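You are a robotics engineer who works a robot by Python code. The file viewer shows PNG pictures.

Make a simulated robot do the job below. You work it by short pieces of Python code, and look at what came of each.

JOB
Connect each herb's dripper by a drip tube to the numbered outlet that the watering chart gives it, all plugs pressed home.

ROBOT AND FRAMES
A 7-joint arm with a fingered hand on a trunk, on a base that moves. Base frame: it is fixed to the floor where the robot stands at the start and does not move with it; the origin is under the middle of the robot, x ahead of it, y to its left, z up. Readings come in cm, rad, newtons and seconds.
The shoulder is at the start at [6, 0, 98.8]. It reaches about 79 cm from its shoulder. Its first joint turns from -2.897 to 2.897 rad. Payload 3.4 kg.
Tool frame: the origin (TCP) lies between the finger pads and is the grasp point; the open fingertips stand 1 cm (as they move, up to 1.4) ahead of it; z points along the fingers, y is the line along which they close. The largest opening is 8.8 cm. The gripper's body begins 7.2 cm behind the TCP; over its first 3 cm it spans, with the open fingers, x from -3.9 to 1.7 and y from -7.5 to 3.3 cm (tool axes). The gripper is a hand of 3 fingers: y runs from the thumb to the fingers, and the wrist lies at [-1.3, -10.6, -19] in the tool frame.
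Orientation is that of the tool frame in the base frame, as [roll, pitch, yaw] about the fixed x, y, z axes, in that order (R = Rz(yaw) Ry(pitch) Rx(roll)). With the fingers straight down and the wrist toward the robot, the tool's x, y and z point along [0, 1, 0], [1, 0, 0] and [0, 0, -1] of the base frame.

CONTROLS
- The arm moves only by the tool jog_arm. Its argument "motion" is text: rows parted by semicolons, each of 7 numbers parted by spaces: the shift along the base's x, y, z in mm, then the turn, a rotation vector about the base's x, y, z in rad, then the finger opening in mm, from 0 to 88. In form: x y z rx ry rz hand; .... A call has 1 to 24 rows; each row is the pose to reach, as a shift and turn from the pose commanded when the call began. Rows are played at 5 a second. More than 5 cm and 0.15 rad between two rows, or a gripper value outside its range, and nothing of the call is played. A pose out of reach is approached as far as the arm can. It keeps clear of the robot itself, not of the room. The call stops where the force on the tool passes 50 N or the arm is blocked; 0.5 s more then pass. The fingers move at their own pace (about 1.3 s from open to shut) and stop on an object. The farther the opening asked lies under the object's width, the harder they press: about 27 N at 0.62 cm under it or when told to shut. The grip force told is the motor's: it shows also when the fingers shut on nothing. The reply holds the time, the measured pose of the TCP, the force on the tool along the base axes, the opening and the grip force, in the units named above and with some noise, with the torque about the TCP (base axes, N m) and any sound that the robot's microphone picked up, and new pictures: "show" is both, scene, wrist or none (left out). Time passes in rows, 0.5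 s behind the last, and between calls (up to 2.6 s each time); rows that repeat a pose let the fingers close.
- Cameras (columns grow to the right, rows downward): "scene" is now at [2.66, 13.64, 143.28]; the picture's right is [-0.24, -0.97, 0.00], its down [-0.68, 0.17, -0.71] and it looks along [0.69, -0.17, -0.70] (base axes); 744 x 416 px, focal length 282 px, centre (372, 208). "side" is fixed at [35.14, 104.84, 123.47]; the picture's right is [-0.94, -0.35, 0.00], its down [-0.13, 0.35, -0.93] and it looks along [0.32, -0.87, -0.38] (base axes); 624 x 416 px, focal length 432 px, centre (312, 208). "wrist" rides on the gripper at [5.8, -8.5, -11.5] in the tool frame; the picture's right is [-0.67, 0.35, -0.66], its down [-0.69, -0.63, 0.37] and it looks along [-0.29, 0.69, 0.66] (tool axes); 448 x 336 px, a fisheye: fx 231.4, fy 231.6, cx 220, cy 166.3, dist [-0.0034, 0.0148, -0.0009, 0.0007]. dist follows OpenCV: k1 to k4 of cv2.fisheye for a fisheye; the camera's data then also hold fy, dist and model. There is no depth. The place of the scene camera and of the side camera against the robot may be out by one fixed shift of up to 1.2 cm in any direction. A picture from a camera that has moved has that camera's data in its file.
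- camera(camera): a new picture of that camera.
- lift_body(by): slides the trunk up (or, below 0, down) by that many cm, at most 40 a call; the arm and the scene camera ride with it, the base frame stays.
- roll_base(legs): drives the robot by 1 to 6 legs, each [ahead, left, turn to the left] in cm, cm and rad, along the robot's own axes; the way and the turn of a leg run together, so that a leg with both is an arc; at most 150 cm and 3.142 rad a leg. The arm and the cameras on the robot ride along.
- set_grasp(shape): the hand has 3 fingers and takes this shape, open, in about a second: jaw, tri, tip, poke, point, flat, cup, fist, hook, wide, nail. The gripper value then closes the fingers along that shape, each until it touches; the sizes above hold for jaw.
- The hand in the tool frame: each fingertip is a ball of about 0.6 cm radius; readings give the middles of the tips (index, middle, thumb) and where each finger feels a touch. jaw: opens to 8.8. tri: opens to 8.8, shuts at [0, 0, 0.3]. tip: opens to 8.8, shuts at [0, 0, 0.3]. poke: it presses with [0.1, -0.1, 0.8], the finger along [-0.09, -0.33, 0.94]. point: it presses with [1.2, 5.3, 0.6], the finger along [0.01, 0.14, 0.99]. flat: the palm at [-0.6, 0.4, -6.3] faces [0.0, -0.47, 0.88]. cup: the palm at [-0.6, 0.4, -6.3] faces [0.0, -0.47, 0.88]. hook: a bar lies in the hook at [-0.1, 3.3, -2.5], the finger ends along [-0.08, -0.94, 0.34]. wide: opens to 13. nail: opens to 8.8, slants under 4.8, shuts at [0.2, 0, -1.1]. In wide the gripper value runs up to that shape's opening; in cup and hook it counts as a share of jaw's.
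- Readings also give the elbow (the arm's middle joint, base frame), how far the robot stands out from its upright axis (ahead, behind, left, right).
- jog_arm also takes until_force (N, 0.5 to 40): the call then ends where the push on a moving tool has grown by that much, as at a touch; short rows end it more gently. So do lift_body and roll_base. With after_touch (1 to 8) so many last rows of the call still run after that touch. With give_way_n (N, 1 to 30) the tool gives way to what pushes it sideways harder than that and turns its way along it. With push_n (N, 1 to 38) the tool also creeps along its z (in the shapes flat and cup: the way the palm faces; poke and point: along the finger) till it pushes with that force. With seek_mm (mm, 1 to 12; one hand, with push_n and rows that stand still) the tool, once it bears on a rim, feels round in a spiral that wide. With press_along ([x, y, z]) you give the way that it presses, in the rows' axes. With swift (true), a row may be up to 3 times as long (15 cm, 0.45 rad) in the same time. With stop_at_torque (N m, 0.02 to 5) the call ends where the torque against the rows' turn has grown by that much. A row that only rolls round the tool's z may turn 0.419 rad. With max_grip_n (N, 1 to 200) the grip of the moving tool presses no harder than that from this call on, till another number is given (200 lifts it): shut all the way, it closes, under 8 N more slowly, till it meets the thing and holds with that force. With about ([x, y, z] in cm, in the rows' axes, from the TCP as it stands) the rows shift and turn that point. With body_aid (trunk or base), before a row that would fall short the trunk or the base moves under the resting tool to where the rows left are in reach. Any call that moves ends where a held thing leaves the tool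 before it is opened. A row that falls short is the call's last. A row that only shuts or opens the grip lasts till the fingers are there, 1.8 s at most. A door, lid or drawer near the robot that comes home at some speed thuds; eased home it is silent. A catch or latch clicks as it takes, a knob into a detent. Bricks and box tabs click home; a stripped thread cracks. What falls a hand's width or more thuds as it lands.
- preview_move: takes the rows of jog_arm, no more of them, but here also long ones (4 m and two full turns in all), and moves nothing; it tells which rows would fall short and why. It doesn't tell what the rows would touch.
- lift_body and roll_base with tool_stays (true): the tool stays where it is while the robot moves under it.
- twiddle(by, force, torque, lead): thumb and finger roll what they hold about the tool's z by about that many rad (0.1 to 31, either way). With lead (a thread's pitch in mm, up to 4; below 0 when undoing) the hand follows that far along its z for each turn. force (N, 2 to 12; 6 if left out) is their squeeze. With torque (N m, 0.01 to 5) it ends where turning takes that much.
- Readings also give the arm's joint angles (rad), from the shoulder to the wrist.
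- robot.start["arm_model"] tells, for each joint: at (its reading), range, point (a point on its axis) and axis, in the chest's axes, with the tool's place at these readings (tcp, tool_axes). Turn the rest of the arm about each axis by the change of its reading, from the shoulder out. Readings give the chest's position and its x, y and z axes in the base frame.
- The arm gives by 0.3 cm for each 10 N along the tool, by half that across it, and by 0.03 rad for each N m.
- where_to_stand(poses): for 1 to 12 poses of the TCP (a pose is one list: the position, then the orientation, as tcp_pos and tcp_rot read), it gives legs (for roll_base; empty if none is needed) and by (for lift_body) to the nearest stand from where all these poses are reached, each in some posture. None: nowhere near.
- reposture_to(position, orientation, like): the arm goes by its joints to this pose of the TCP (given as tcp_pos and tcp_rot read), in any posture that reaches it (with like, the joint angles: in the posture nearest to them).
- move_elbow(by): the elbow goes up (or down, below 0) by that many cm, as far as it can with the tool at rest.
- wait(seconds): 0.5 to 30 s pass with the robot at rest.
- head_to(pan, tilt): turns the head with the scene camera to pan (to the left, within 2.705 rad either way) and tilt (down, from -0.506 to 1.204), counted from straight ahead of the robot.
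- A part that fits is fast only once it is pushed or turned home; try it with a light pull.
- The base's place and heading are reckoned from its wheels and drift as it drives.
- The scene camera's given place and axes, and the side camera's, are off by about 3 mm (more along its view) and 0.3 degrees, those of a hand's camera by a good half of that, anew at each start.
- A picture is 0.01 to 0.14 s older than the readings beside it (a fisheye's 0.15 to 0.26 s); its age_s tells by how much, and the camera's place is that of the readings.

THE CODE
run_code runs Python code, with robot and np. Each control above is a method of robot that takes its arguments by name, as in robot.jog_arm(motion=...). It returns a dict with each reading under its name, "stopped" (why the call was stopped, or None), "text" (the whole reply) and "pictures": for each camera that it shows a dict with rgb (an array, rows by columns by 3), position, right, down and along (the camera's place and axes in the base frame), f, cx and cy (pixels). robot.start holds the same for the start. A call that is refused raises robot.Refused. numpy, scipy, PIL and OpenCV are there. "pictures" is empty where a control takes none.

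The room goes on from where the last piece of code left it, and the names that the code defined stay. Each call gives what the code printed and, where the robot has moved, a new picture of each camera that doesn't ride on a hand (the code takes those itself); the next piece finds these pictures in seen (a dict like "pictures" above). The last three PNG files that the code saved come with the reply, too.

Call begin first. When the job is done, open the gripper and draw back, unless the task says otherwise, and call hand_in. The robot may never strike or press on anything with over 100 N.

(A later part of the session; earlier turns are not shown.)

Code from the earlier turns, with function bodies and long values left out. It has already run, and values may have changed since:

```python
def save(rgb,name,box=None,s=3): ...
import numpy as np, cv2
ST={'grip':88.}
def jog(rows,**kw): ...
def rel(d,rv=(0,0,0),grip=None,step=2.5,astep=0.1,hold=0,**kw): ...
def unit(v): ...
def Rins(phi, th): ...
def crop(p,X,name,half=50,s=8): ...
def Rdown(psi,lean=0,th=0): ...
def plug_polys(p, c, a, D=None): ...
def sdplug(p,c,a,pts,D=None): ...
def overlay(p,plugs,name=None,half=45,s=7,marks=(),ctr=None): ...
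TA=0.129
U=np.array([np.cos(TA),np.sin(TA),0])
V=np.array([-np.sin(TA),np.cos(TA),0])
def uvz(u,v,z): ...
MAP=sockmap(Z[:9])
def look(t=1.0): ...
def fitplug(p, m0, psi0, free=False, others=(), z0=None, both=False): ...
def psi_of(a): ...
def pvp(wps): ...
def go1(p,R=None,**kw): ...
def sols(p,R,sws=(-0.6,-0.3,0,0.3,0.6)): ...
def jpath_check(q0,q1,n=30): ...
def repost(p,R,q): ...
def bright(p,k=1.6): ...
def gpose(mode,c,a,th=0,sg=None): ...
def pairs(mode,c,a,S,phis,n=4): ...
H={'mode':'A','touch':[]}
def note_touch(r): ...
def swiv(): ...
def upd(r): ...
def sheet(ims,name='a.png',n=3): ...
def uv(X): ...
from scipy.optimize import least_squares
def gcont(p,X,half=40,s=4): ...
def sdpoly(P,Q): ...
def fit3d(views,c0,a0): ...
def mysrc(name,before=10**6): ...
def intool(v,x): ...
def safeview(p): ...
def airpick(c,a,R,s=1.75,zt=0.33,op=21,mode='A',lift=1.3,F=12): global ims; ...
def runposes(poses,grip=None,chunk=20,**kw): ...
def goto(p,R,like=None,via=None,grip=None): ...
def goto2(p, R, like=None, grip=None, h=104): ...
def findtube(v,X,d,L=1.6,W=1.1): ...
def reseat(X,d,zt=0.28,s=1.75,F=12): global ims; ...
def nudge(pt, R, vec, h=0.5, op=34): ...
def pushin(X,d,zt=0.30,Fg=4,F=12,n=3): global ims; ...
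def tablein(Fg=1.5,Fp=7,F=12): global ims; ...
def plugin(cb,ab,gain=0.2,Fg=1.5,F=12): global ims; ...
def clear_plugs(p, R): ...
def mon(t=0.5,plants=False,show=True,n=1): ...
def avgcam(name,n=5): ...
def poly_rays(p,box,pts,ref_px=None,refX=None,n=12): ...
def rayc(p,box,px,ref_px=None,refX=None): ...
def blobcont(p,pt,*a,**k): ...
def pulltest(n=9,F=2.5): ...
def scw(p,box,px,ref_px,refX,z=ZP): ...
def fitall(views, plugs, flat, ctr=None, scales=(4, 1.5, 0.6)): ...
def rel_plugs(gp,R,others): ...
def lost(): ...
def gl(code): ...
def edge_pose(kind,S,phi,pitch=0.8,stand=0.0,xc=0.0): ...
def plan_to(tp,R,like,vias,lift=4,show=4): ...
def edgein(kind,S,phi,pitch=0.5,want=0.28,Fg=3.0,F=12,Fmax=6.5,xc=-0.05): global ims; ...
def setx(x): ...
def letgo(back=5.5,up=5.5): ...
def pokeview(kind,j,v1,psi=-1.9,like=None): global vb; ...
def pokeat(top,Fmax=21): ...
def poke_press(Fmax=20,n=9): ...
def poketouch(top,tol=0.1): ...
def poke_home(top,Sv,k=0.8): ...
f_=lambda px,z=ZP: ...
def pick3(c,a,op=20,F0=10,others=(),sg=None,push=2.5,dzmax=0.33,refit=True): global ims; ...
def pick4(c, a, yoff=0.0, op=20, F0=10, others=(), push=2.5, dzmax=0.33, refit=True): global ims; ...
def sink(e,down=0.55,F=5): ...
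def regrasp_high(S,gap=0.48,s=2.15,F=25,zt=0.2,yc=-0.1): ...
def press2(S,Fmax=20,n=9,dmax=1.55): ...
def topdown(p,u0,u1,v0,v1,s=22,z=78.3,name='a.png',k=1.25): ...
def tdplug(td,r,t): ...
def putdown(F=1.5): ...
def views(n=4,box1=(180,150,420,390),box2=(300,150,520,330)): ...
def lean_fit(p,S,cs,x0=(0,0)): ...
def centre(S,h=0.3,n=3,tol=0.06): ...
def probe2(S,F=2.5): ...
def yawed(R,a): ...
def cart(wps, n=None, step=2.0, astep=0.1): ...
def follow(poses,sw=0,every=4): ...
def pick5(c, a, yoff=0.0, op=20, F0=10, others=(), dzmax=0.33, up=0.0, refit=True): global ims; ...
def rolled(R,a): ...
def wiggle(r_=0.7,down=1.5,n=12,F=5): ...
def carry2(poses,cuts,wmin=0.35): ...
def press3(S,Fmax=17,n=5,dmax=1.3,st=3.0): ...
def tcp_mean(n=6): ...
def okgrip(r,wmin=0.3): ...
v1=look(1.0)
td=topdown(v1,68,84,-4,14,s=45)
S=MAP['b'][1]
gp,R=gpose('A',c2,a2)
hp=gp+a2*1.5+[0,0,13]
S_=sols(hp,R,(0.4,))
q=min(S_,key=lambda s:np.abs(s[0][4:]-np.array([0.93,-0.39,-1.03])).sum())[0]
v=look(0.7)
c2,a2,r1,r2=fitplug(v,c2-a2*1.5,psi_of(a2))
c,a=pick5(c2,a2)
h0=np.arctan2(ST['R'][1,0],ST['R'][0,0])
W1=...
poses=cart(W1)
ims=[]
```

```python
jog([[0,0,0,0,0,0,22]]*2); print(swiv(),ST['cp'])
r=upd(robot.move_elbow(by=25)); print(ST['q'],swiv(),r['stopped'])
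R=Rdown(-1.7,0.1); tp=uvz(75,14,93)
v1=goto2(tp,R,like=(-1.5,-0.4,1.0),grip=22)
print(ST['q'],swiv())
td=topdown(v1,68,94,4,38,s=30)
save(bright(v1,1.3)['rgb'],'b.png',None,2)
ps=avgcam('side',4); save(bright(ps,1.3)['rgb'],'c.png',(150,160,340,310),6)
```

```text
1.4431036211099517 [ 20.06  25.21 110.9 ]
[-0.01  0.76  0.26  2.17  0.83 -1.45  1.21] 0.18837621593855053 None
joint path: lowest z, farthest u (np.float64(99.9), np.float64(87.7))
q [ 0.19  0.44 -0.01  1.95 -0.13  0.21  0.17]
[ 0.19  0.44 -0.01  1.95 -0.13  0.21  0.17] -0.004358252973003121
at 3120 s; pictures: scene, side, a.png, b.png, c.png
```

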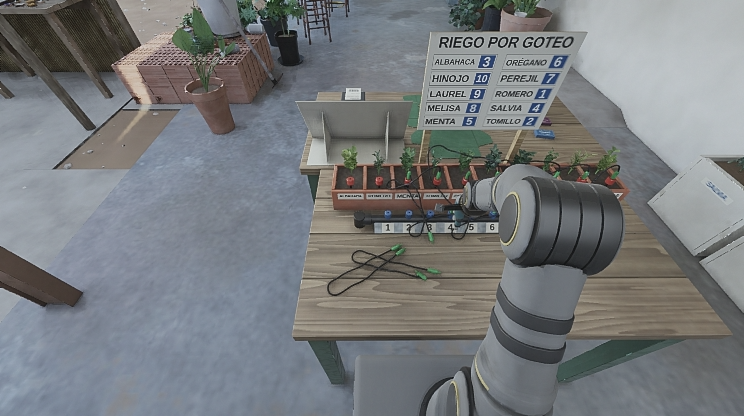

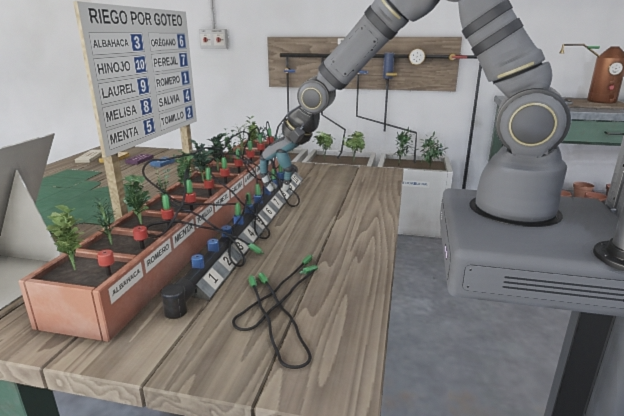

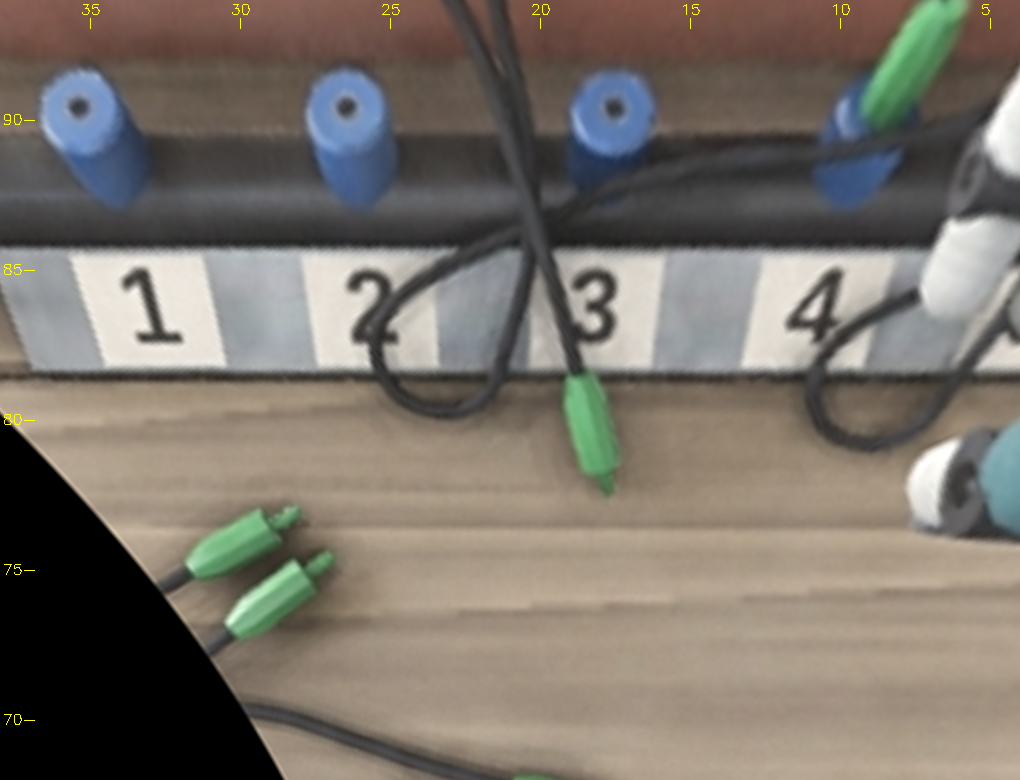

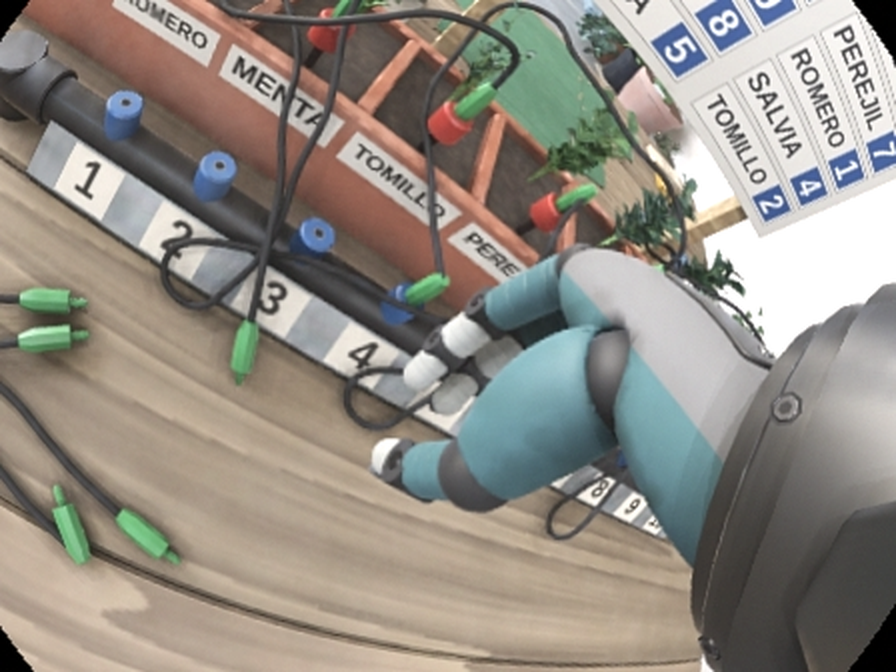

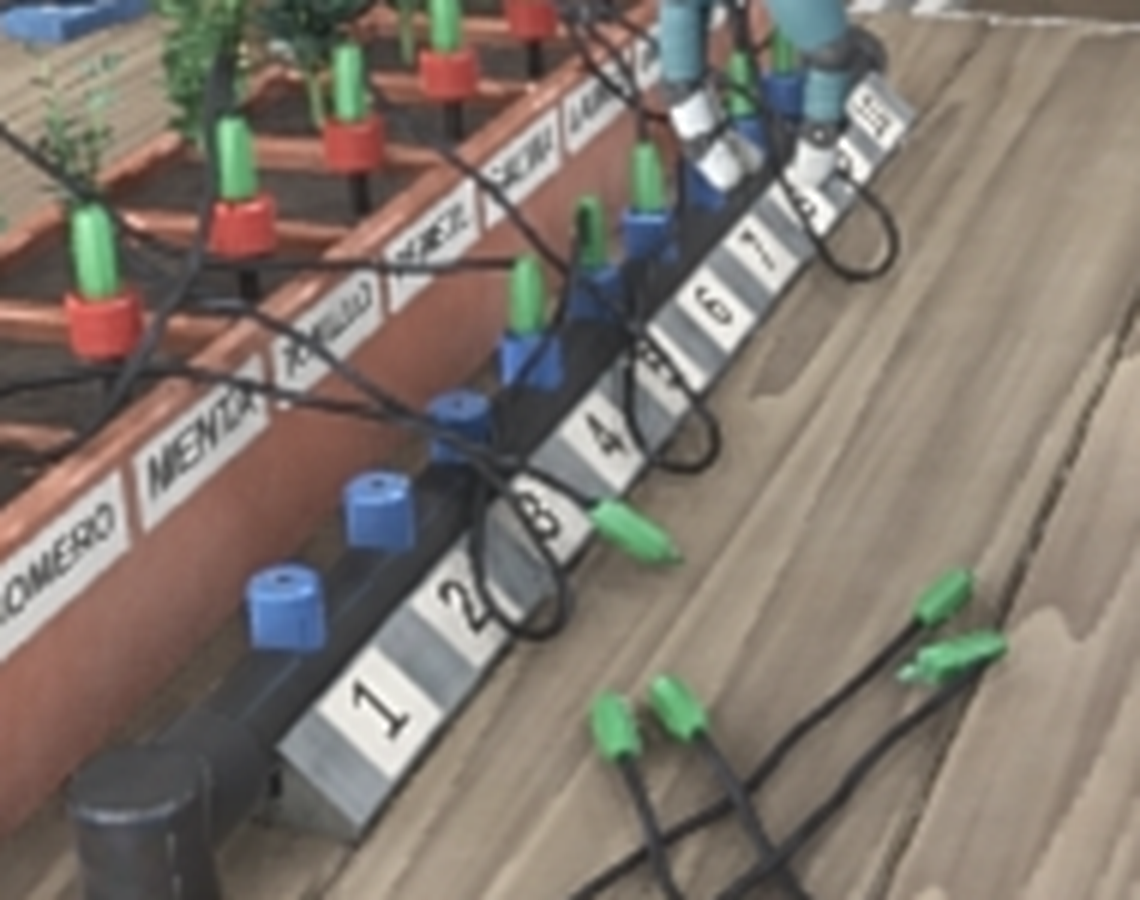

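```python
pc=avgcam('scene',3); save(bright(pc,1.3)['rgb'],'c.png',(320,140,480,260),8)
t_=td(608,492,78.1); b_=td(580,372,80.3); aL=unit(t_-b_); cL=t_-aL*1.08; print(uv(t_),uv(b_),np.linalg.norm(t_-b_))
R=Rins(TA+0.2,1.0); tp=uvz(76,17.5,86.5)
print(sols(tp,R,(0,)))
v2=goto2(tp,R,like=(1.2,-0.8,0),grip=22); print(ST['q'],swiv())
c3,a3=fit3d([v1,v2],cL,aL); print(uv(c3),uv(a3),psi_of(a3),'rear',uv(c3-a3*2.96),'tip',uv(c3+a3*1.08))
sheet([overlay(bright(v,1.3),[(c3,a3)],half=36,s=6) for v in (v1,v2)],n=2)
save(bright(v2,1.3)['rgb'],'b.png',None,2)
```

```text
[77.66 17.71 78.1 ] [80.67 18.87 80.3 ] 3.9040875821836902
[(array([-0.09,  0.67, -0.  ,  2.08, -1.93,  0.63, -2.82]), 0, np.float64(0.17966334349362523)), (array([-0.09,  0.67, -0.  ,  2.08,  1.22, -0.63,  0.32]), 0, np.float64(0.48278339035872886))]
joint path: lowest z, farthest u (np.float64(103.1), np.float64(87.2))
q [-0.15  0.68 -0.06  2.08  1.23 -0.6   0.33]
[-0.15  0.68 -0.06  2.08  1.23 -0.6   0.33] -0.03749380676341178
fit3d shift [-0.09 -0.01 -0.05 -0.05  0.18  0.25] med res 0.19
[78.4  18.03 78.66] [-0.64 -0.34 -0.69] -2.5332462034322356 rear [80.29 19.02 80.71] tip [77.71 17.67 77.91]
at 3127 s; pictures: scene, side, c.png, a.png, b.png
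```

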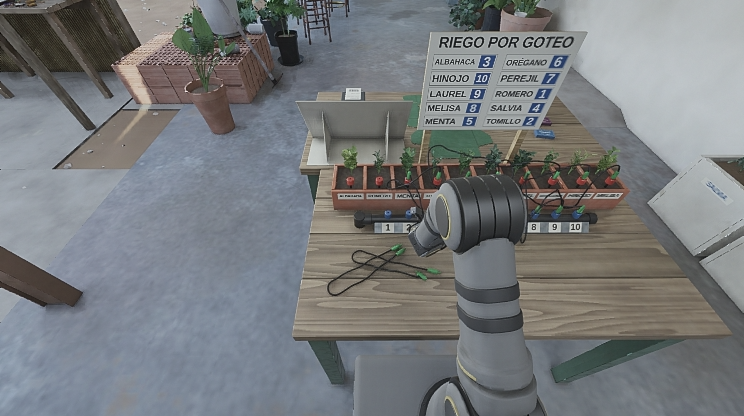

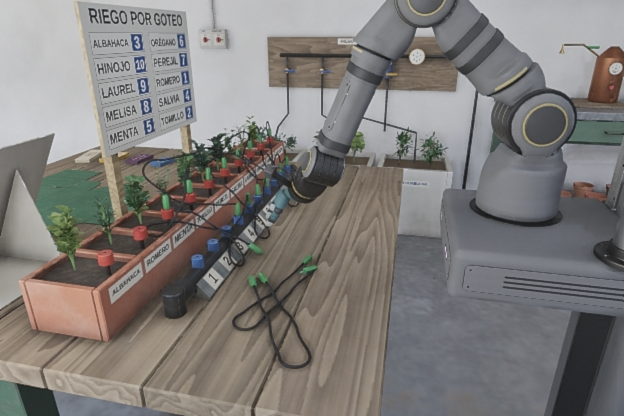

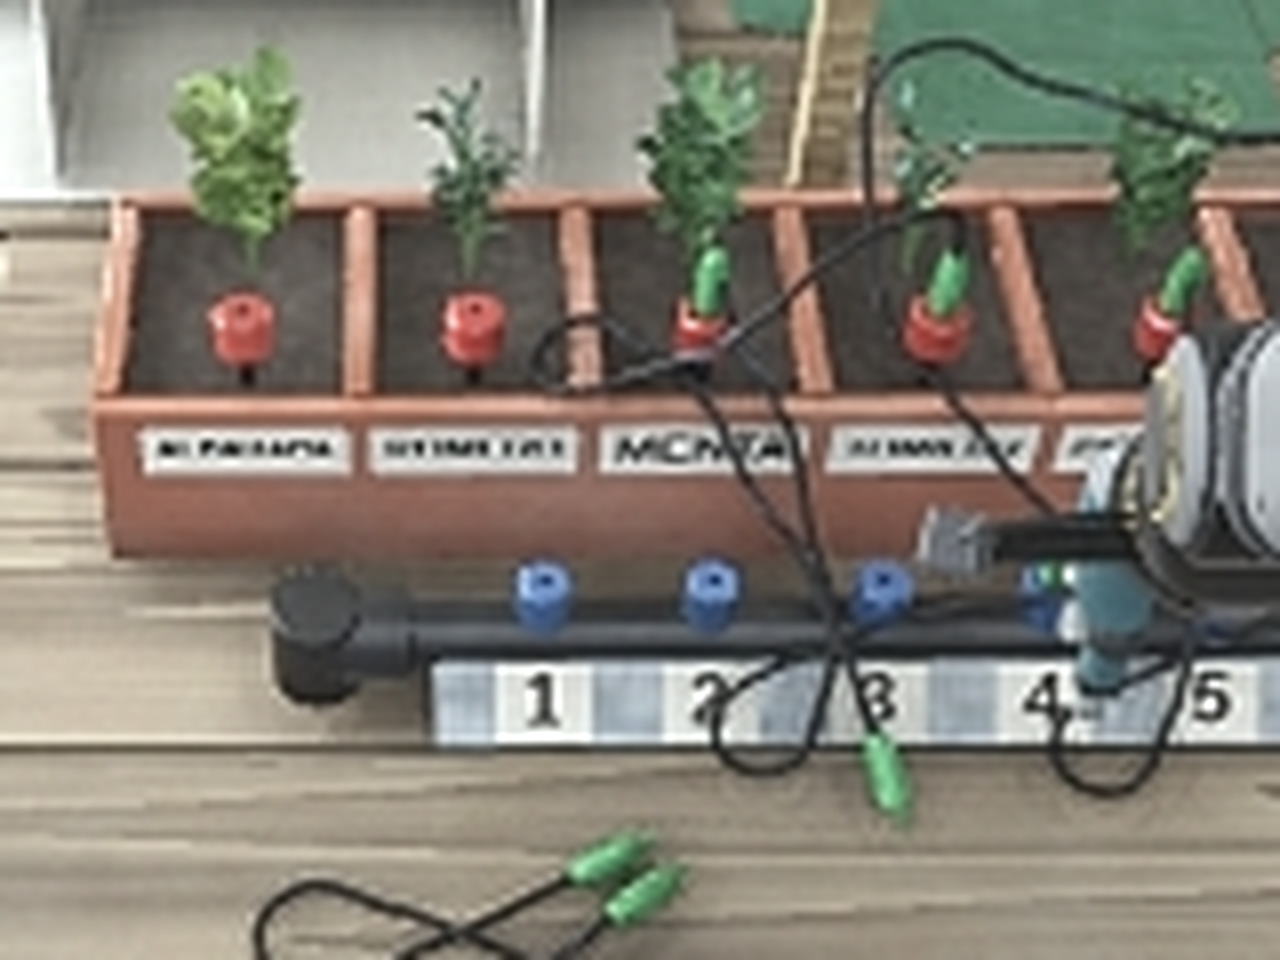

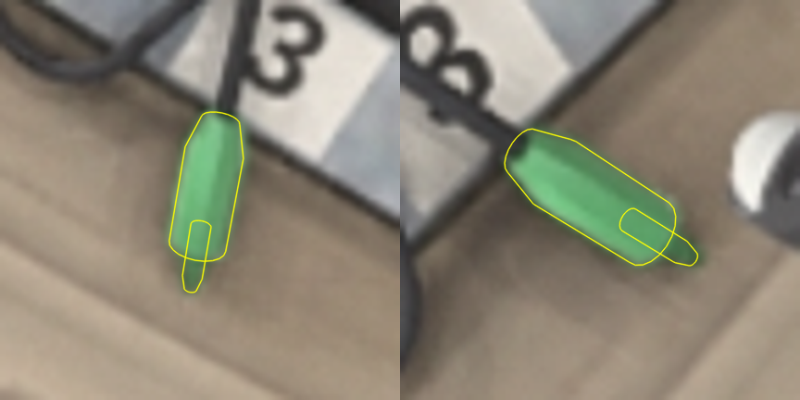

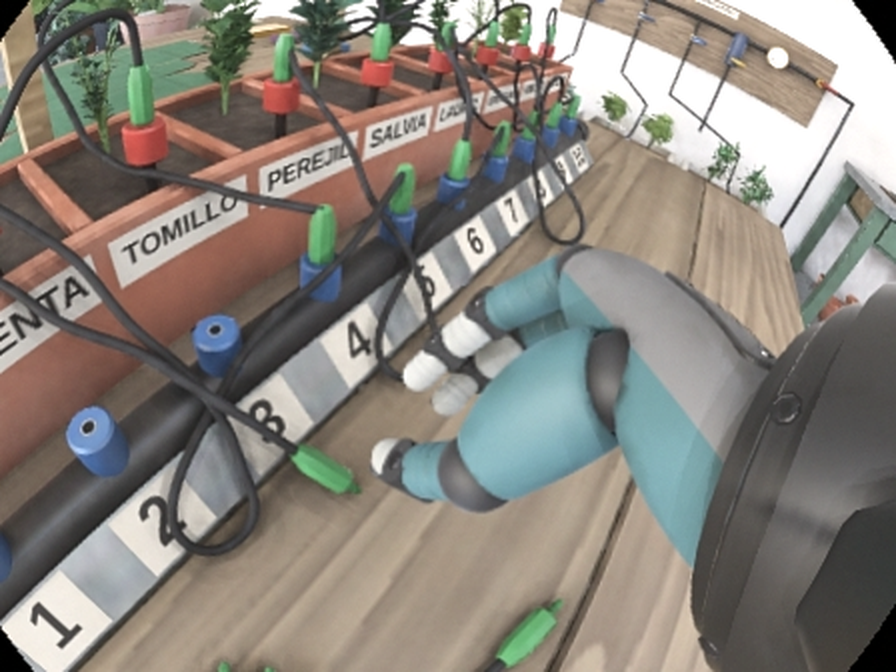

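```python
def Rtilt(a):
    h=np.arctan2(-a[1],-a[0]); return Rins(h,np.arccos(-a[2]))
R=Rtilt(a3); print(R[:,0],-a3)
gp=c3-R@np.array([-1.72,-0.08,0.33])
go1(gp-R[:,2]*4.0+[0,0,1],R,grip=21); v3=look(0.7)
go1(gp-R[:,2]*1.6,R,step=1.0); v4=look(0.8)
c4,a4=fit3d([v1,v2,v3,v4],c3,a3); print(uv(c4),uv(a4),'tip',uv(c4+a4*1.08),ST['q'],swiv())
sheet([overlay(bright(v,1.3),[(c4,a4)],half=36,s=6) for v in (v3,v4)],n=2)
ps=avgcam('side',5); crop(ps,c4,'c.png',24,20)
```

```text
[0.59 0.41 0.69] [0.59 0.41 0.69]
fit3d shift [ 0.06  0.1   0.2  -0.01  0.03  0.25] med res 0.44
[78.47 18.12 78.85] [-0.61 -0.34 -0.71] tip [77.8  17.75 78.09] [ 0.09  0.92  0.03  2.04  0.34 -0.79  0.91] 0.027839617039045122
at 3131 s; pictures: scene, side, a.png, c.png
```

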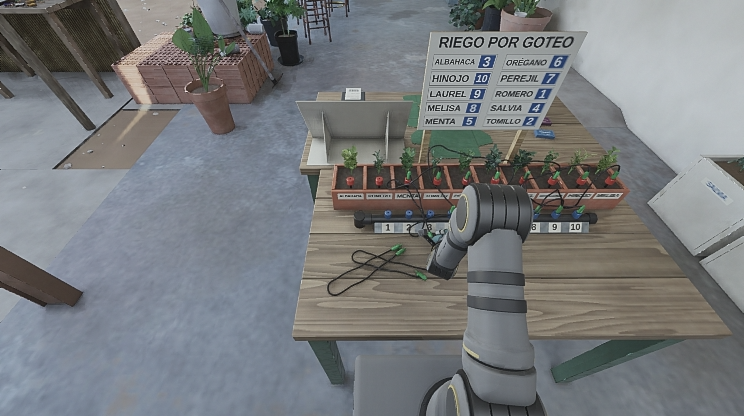

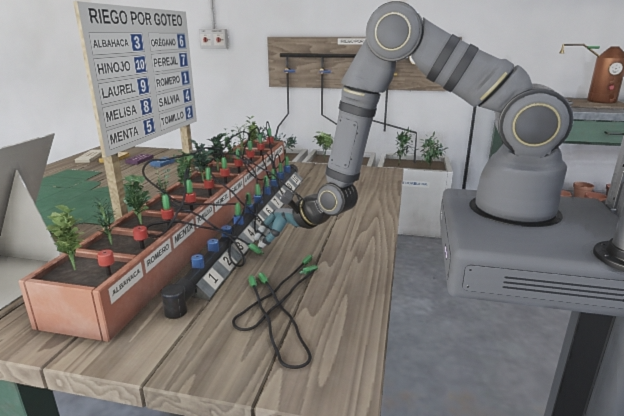

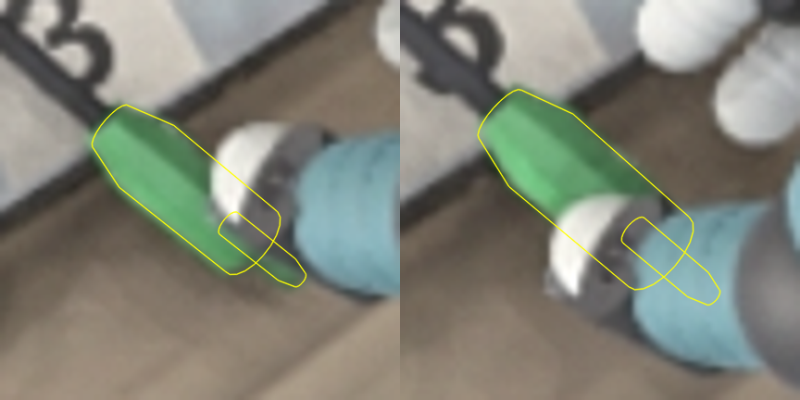

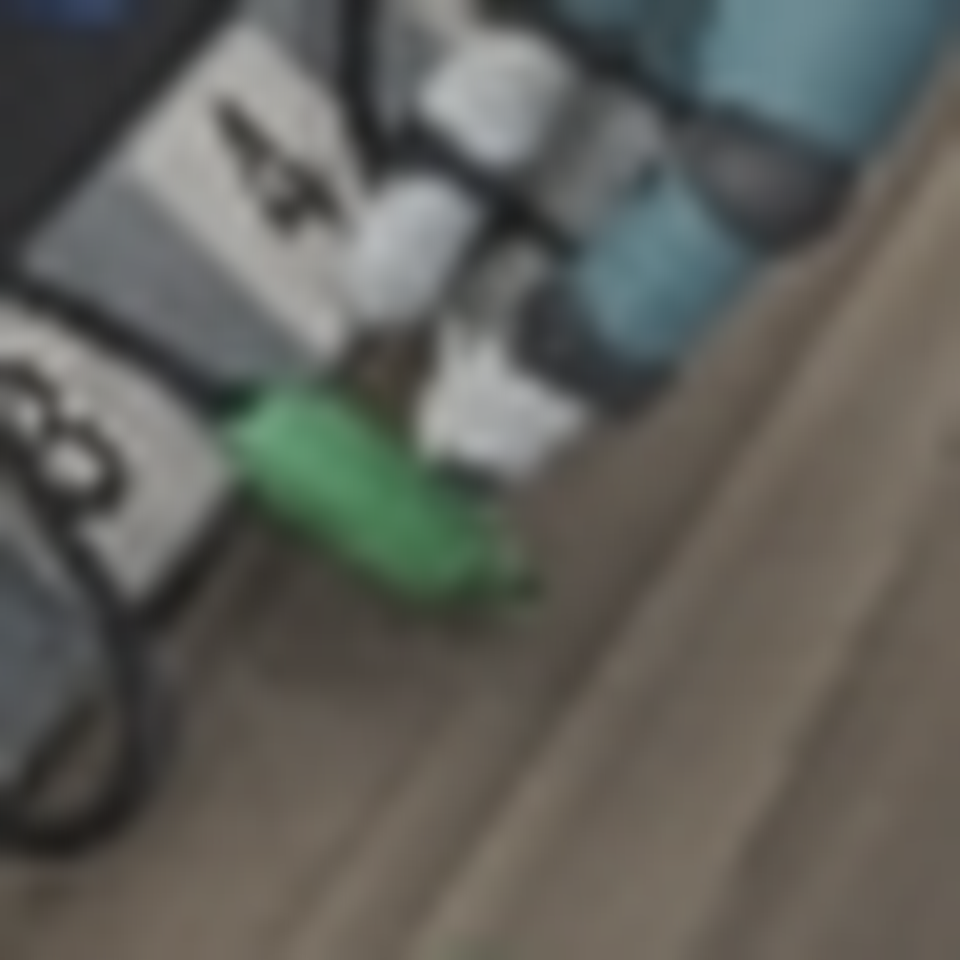

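```python
c4=c4-[0,0,0.04]; R=Rtilt(a4); gp=c4-R@np.array([-1.72,-0.08,0.33])
go1(gp,R,step=0.3,until_force=2.0); v8=look(0.8); e=gp-ST['p']; print('err',R.T@e,ST['r'].get('touch'))
ims=[intool(v8,[1.72,-0.08,0.33,0,0])]
ps=avgcam('side',5); crop(ps,c4,'c.png',24,20)
sheet(ims,n=1)
```

```text
err [ 0.1  -0.14 -0.1 ] None
at 3134 s; pictures: scene, side, c.png, a.png
```

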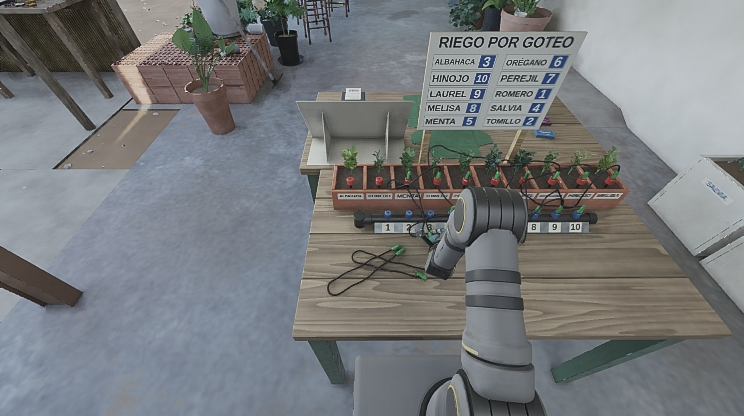

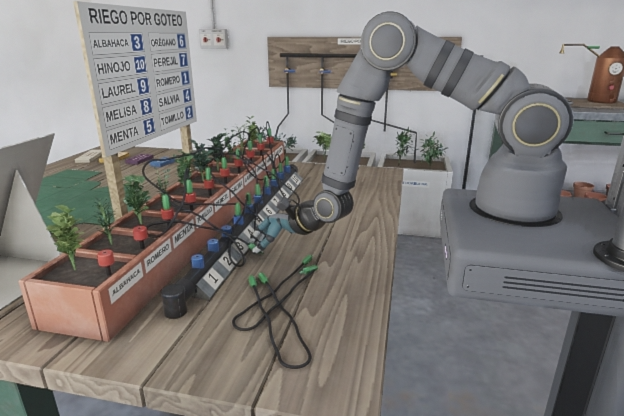

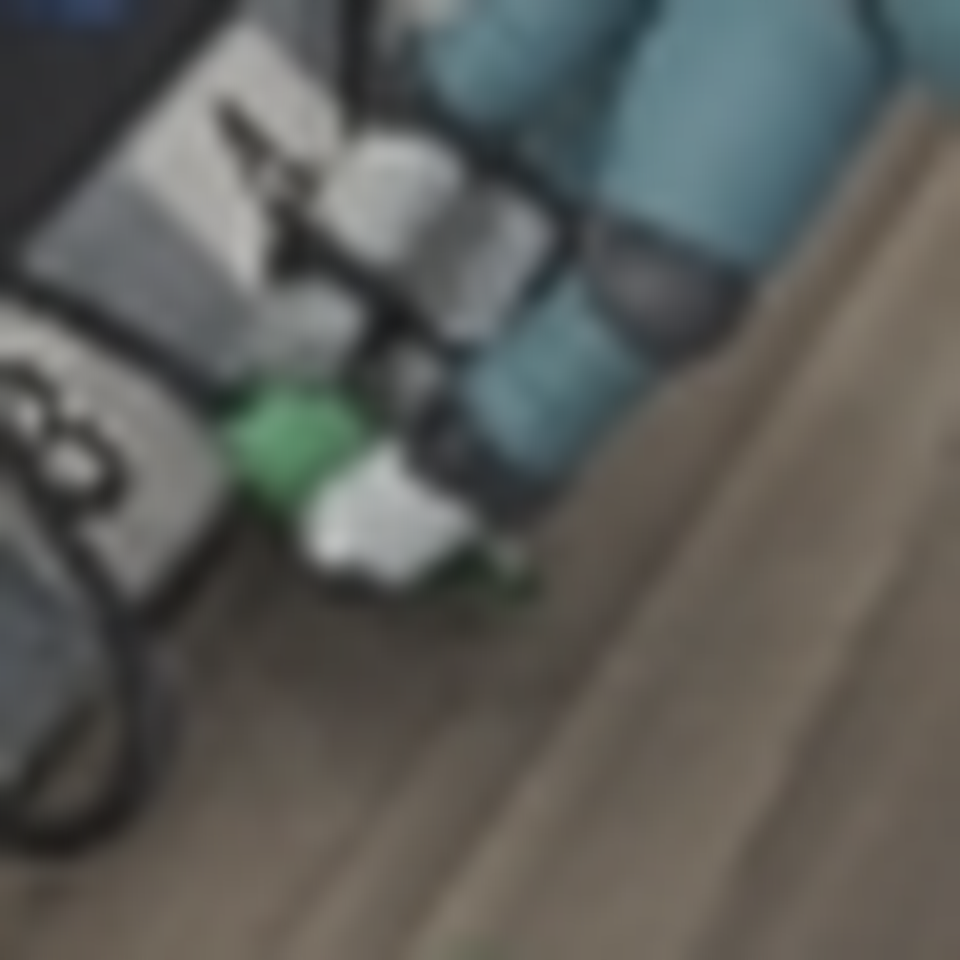

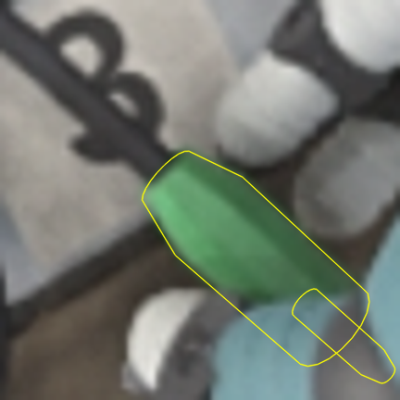

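```python
r=jog([[0,0,0,0,0,0,0]]*4,max_grip_n=10); print('shut',r['width'],r['grip_force'],r.get('touch'))
H.update(mode='A',touch=[],x=np.array([1.72,-0.1,0.33,0.02,0.0]),snap=False); note_touch(r); ims=[]
for i in range(3): mon(1.0,n=2); print(ST['r'].get('touch'),ST['r']['mean force'])
sheet(ims)
```

```text
shut 0.74 10.5 [[0.48, 0.39, 0.29], [-0.98, 0.45, 0.32], [-0.01, -0.79, 0.22]]
t 3137 w 0.73 g 9.3 x [ 1.86 -0.21  0.49  0.    0.14  0.16] tip [-2.91 -0.22  0.08] (0.25, 55, np.float64(-0.19), np.float64(-0.0)) 
[[0.45, 0.44, 0.39], [-1.03, 0.38, 0.34], [0.01, -0.81, 0.27]] [0.01, -0.25, -0.02]
t 3138 w 0.72 g 9.7 x [ 1.87 -0.2   0.47  0.02  0.06  0.06] tip [-2.94 -0.25  0.29] (0.22, 53, np.float64(-0.19), np.float64(-0.01)) 
[[0.48, 0.39, 0.33], [-0.9, 0.42, 0.36], [0.08, -0.78, 0.18]] [-0.01, 0.08, -0.02]
t 3140 w 0.72 g 10.3 x [ 1.89 -0.2   0.51  0.02  0.12  0.16] tip [-2.95 -0.25  0.16] (0.3, 52, np.float64(-0.19), np.float64(0.01)) 
[[0.49, 0.42, 0.27], [-0.89, 0.32, 0.31], [-0.03, -0.78, 0.23]] [0.04, 0.14, 0.15]
at 3140 s; pictures: scene, side, a.png
```

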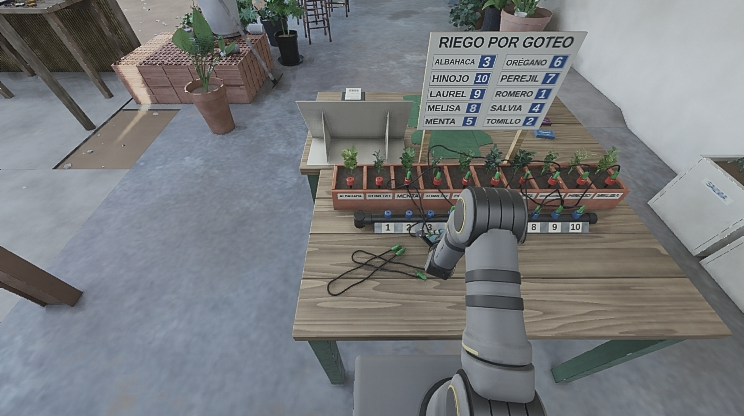

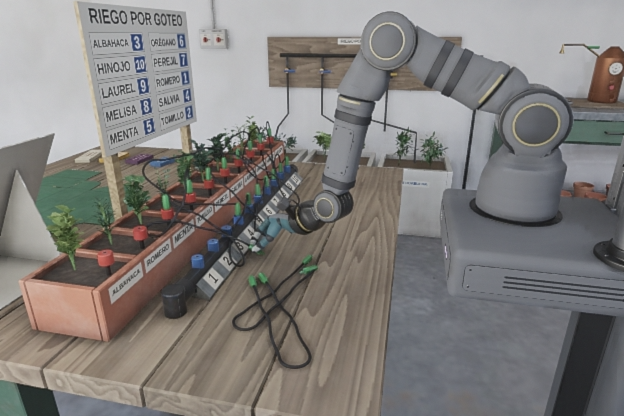

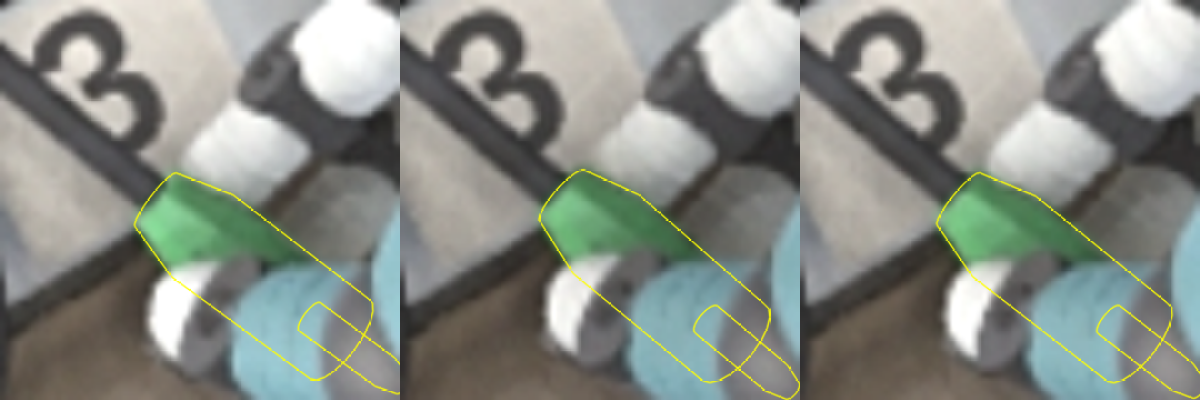

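```python
R=ST['R'].copy(); e=R@np.array([-0.1,-0.05,0.17])*10
jog([[0,0,0,0,0,0,20]]*2+[[*e,0,0,0,20]]*3); v8=look(0.6); im0=intool(v8,[1.72,-0.08,0.33,0,0])
r=jog([[0,0,0,0,0,0,0]]*4,max_grip_n=10); print('shut',r['width'],r['grip_force'],r.get('touch'))
H.update(mode='A',touch=[],x=np.array([1.72,-0.1,0.33,0.02,0.0]),snap=False); note_touch(r); ims=[im0]
for i in range(2): mon(1.0,n=2); print(ST['r'].get('touch'),ST['r']['mean force'])
sheet(ims)
```

```text
shut 0.37 10.1 [[0.48, 0.21, 0.31], [-0.95, 0.34, 0.16], [-0.11, -0.91, 0.18]]
t 3146 w 0.41 g 10.3 x [ 2.16 -0.33  0.34 -0.01  0.05  0.22] tip [-3.23 -0.3   0.18] (0.38, 47, np.float64(-0.31), np.float64(-0.03)) 
[[0.34, 0.23, 0.31], [-0.84, 0.35, 0.3], [-0.02, -0.86, 0.26]] [0.05, 0.39, 0.15]
t 3147 w 0.32 g 7.2 x [ 2.38 -0.31  0.32 -0.06  0.3   0.  ] tip [-3.31 -0.1  -0.68] (0.53, 45, np.float64(-0.3), np.float64(-0.08)) 
[[0.4, 0.16, 0.37], [-0.85, 0.41, 0.25], [0.07, -0.81, 0.22]] [0.32, 0.03, 0.2]
at 3147 s; pictures: scene, side, a.png
```

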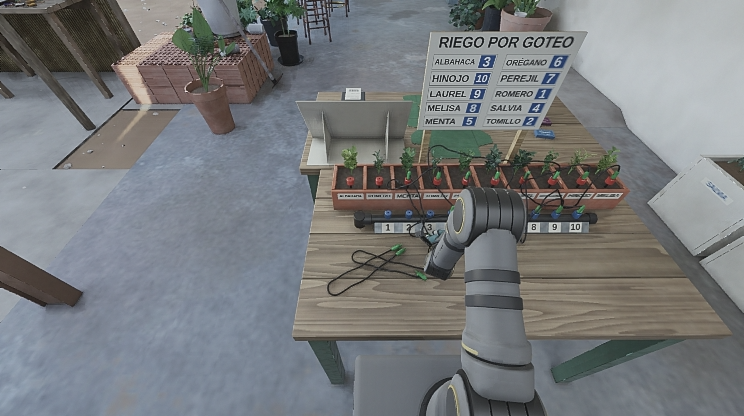

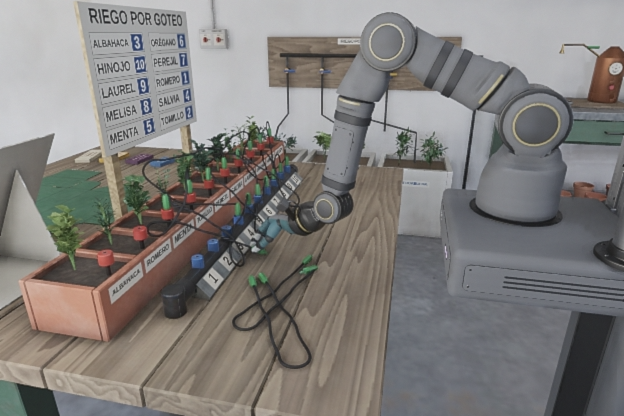

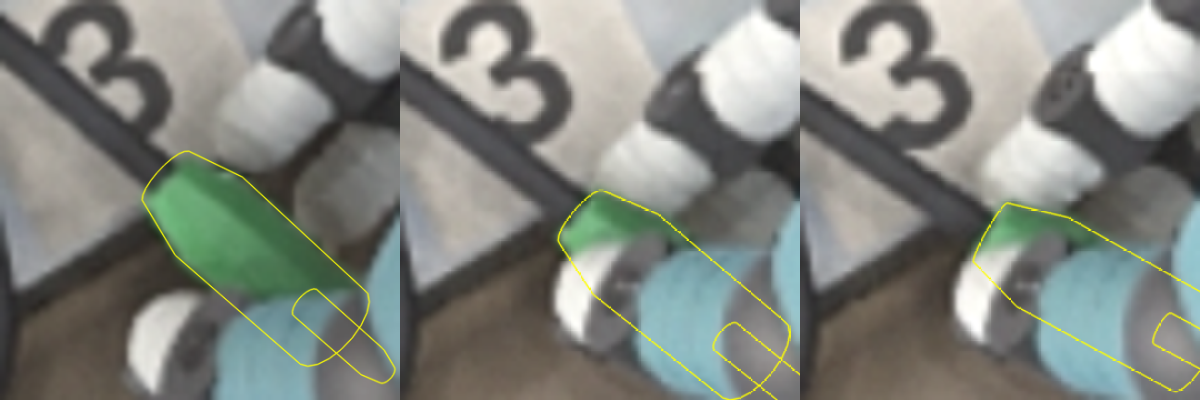

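```python
jog([[0,0,0,0,0,0,20]]*3); v8=look(0.8)
c5,a5=fit3d([v8],c4,a4); print((c5-v8['tp'])@v8['tR'],a5@v8['tR'])
sheet([intool(v8,[1.72,-0.08,0.33,0,0]),overlay(bright(v8,1.3),[(c5,a5)],half=36,s=6)],n=2)
ps=avgcam('side',5); crop(ps,c4,'c.png',24,20)
```

```text
fit3d shift [ 1.78 -1.46 -2.77 -0.02 -0.57  0.24] med res 0.84
[-3.17  2.13  2.45] [-0.87 -0.07 -0.49]
at 3152 s; pictures: scene, side, a.png, c.png
```

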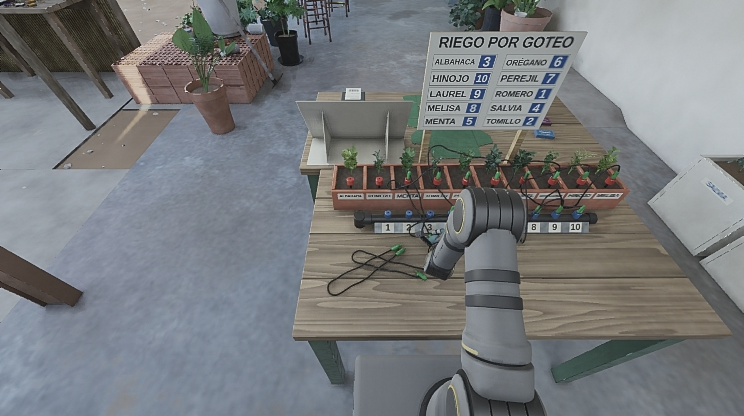

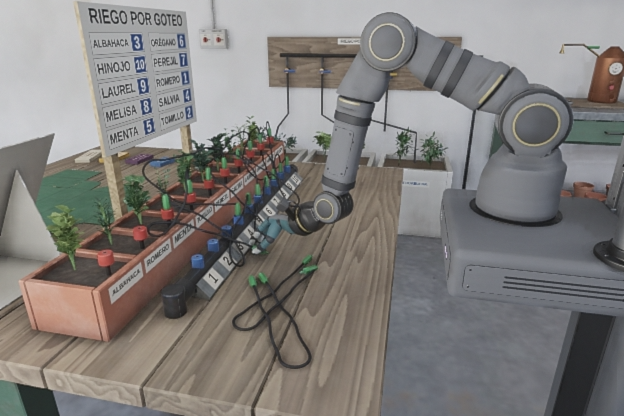

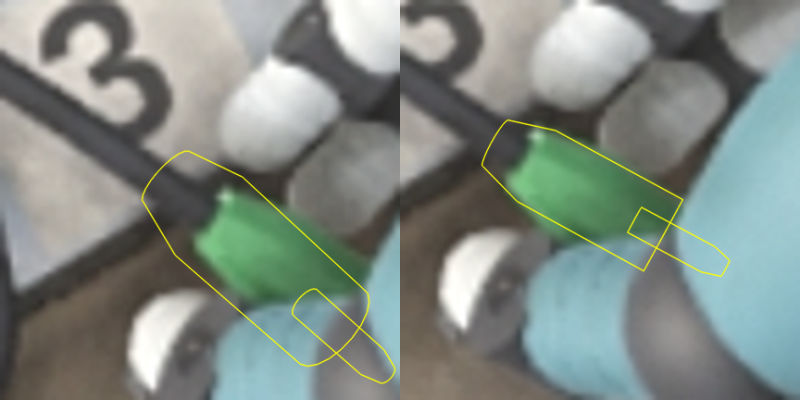

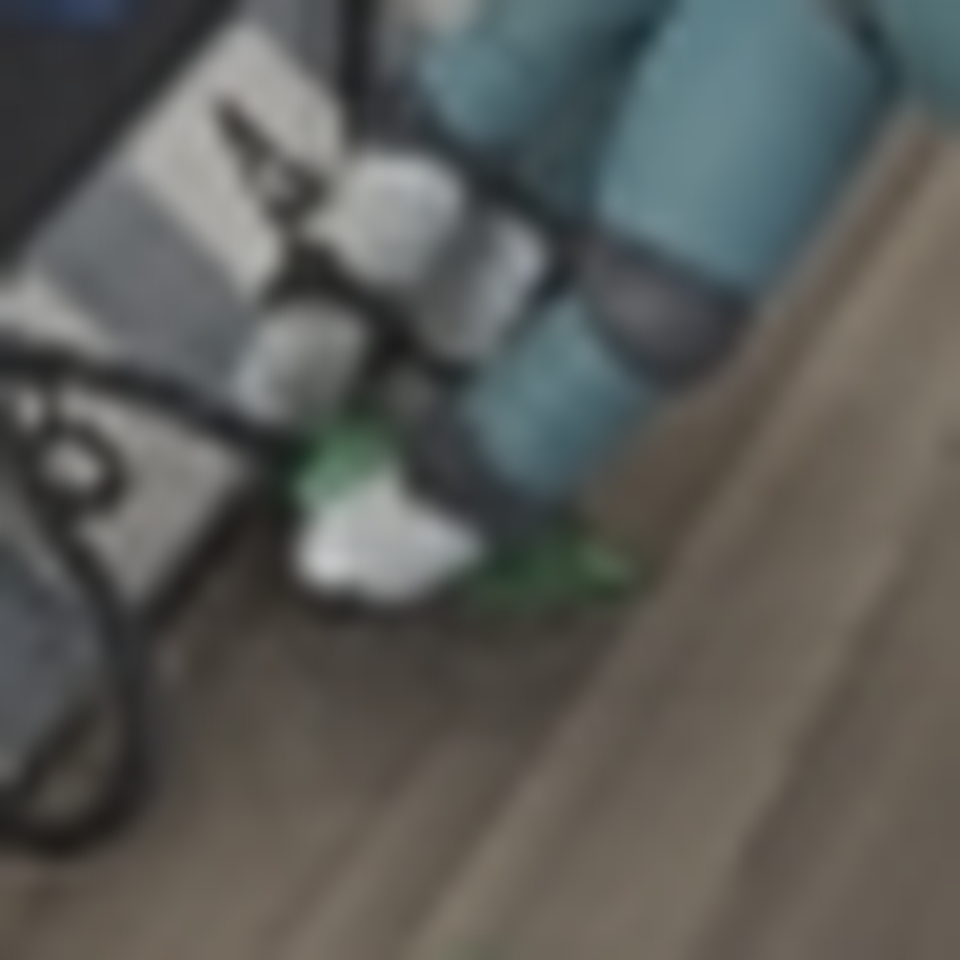

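```python
R=ST['R'].copy(); rel(-R[:,2]*2.5+[0,0,2.0],step=1.0); rel(-U*2+[0,0,2]-V*1); va=look(0.8)
go1(uvz(76,14,88),Rins(TA+1.1,1.35),grip=21); vb=look(0.8); print(ST['q'])
c0=c4-U*1.0-V*0.4-[0,0,0.15]; a0=unit(uvz(-0.75,-0.35,-0.55))
c5,a5=fit3d([va,vb],c0,a0); print(uv(c5),uv(a5),'tip',uv(c5+a5*1.08))
sheet([overlay(bright(v,1.3),[(c5,a5)],half=36,s=6) for v in (va,vb)],n=2)
ps=avgcam('side',5); crop(ps,c4,'c.png',24,20)
```

```text
[ 0.23  0.57 -0.01  2.02 -0.29 -0.13  0.61]
fit3d shift [ 0.27 -0.   -0.35 -0.09  0.01  0.46] med res 0.18
[77.73 17.68 78.31] [-0.71 -0.43 -0.55] tip [76.96 17.22 77.71]
at 3159 s; pictures: scene, side, a.png, c.png
```

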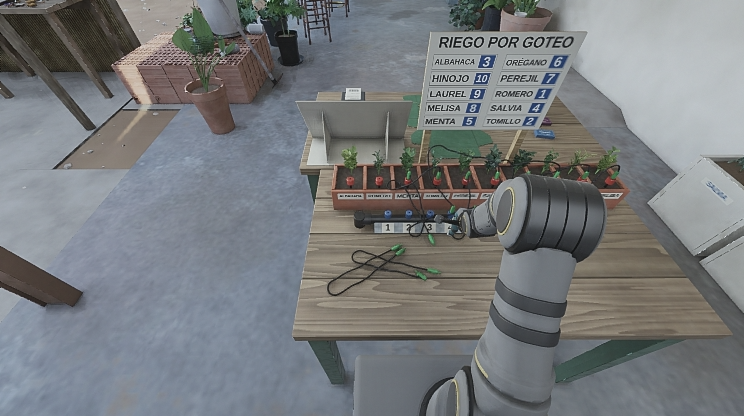

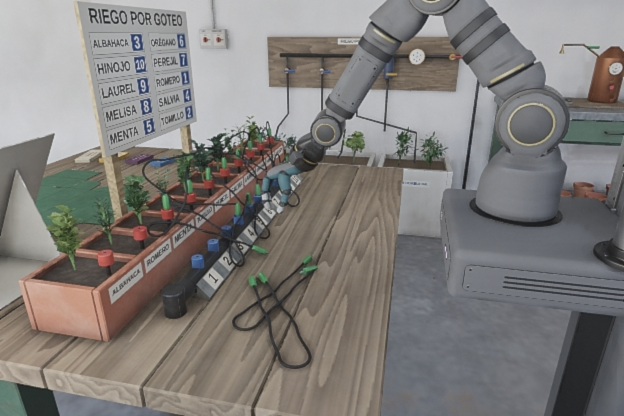

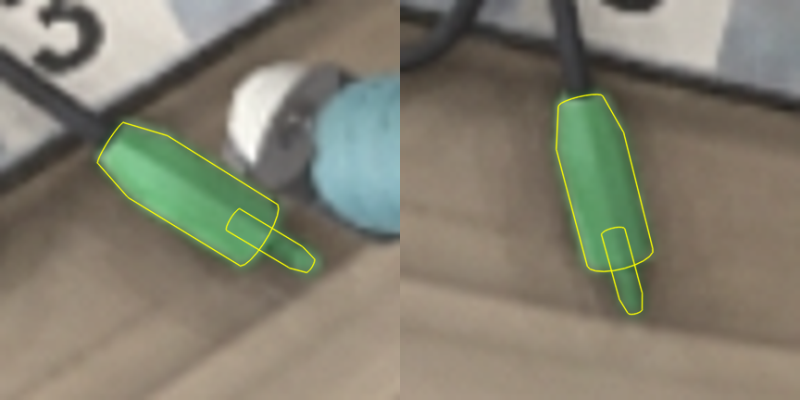

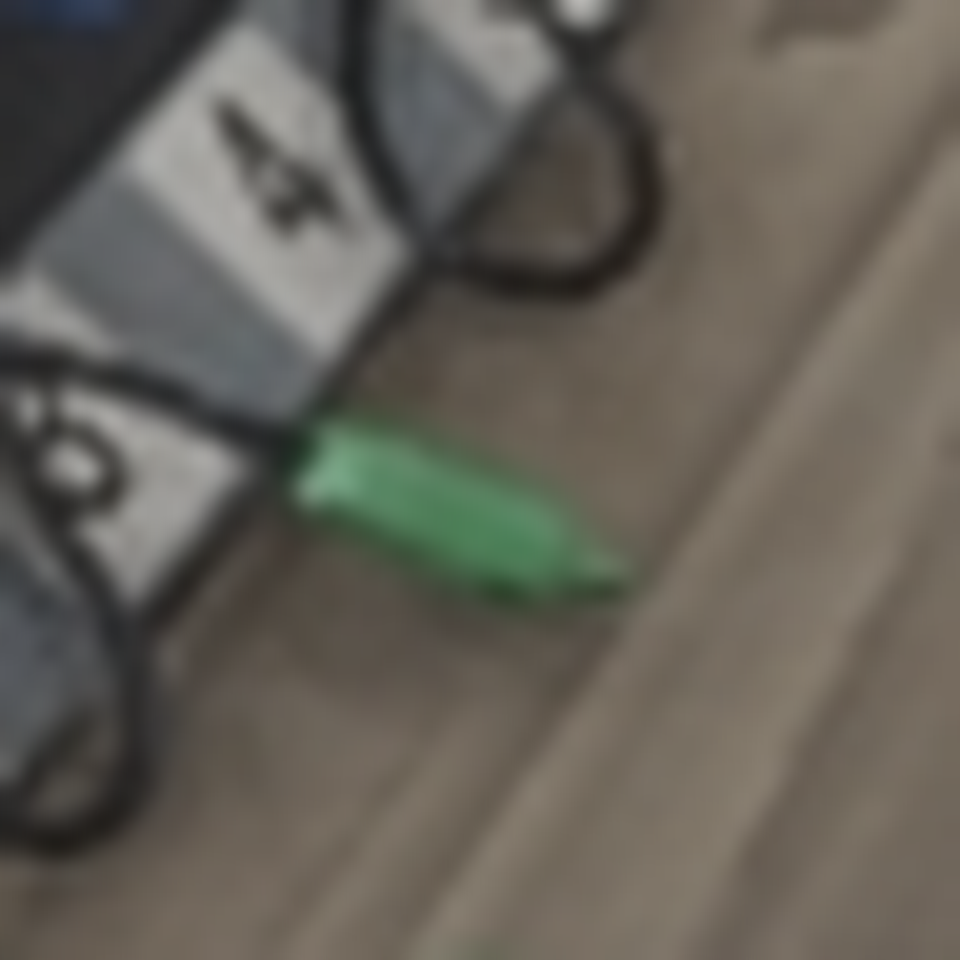

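```python
def fit3t(views,c0,a0,zt=78.04,w=None):
    conts=[gcont(v,c0-a0*1.2) for v in views]; w=w or [1]*len(views)
    e1=unit(np.cross(a0,[0.1,0.2,1])); e2=np.cross(a0,e1); t0=c0+a0*1.08
    def ca(x):
        a=unit(a0+e1*x[2]+e2*x[3]); t=np.array([t0[0]+x[0],t0[1]+x[1],zt]); return t-a*1.08,a
    def f(x):
        c,a=ca(x)
        return np.r_[np.concatenate([(np.min([sdpoly(P,Q) for P in plug_polys(v,c,a)],0)-x[4])*k for v,Q,k in zip(views,conts,w)]),x[:2]*0.3,(x[4]-0.3)*2]
    x=np.zeros(5)
    for sc_ in (4,1.5,0.6): x=least_squares(f,x,loss='cauchy',f_scale=sc_,x_scale=0.1).x
    c,a=ca(x); print('fit3t',x.round(2),np.median(np.abs(f(x))).round(2),uv(c),uv(a)); return c,a
c6,a6=fit3t([va,vb],c5,a5)
R=Rtilt(a6); gp=c6-R@np.array([-1.55,-0.1,0.22])
go1(gp-R[:,2]*4.0+[0,0,1],R,grip=21); v3=look(0.7)
go1(gp-R[:,2]*1.6,R,step=1.0); v4=look(0.8); print(ST['q'],swiv())
c7,a7=fit3t([va,vb,v3,v4],c6,a6,w=[0.5,0.5,1,1])
R=Rtilt(a7); gp=c7-R@np.array([-1.55,-0.1,0.25])
go1(gp,R,step=0.3,until_force=2.0); v8=look(0.8); e=gp-ST['p']; print('err',R.T@e,ST['r'].get('touch'))
sheet([overlay(bright(v4,1.3),[(c7,a7)],half=36,s=6),intool(v8,[1.55,-0.1,0.25,0,0])],n=2)
ps=avgcam('side',5); crop(ps,c4,'c.png',24,20)
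```

```text
Traceback (most recent call last):
  File "code471", line 12, in <module>
    c6,a6=fit3t([va,vb],c5,a5)
          ~~~~~^^^^^^^^^^^^^^^
  File "code471", line 2, in fit3t
    conts=[gcont(v,c0-a0*1.2) for v in views]; w=w or [1]*len(views)
           ~~~~~^^^^^^^^^^^^^
cv2.error: OpenCV(4.12.0) :-1: error: (-5:Bad argument) in function 'resize'
> Overload resolution failed:
>  - Argument 'fx' can not be treated as a double
>  - Argument 'fx' can not be treated as a double
at 3159 s; pictures: none, as the robot has not moved
```

```python
import inspect
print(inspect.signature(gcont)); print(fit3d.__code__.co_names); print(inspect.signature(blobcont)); print(mysrc('blobcont')); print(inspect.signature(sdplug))
```

```text
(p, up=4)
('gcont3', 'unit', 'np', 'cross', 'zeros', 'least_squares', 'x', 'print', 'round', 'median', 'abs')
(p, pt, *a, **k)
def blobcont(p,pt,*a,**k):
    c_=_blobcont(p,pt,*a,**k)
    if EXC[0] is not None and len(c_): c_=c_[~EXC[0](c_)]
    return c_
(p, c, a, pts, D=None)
at 3159 s; pictures: none, as the robot has not moved
```

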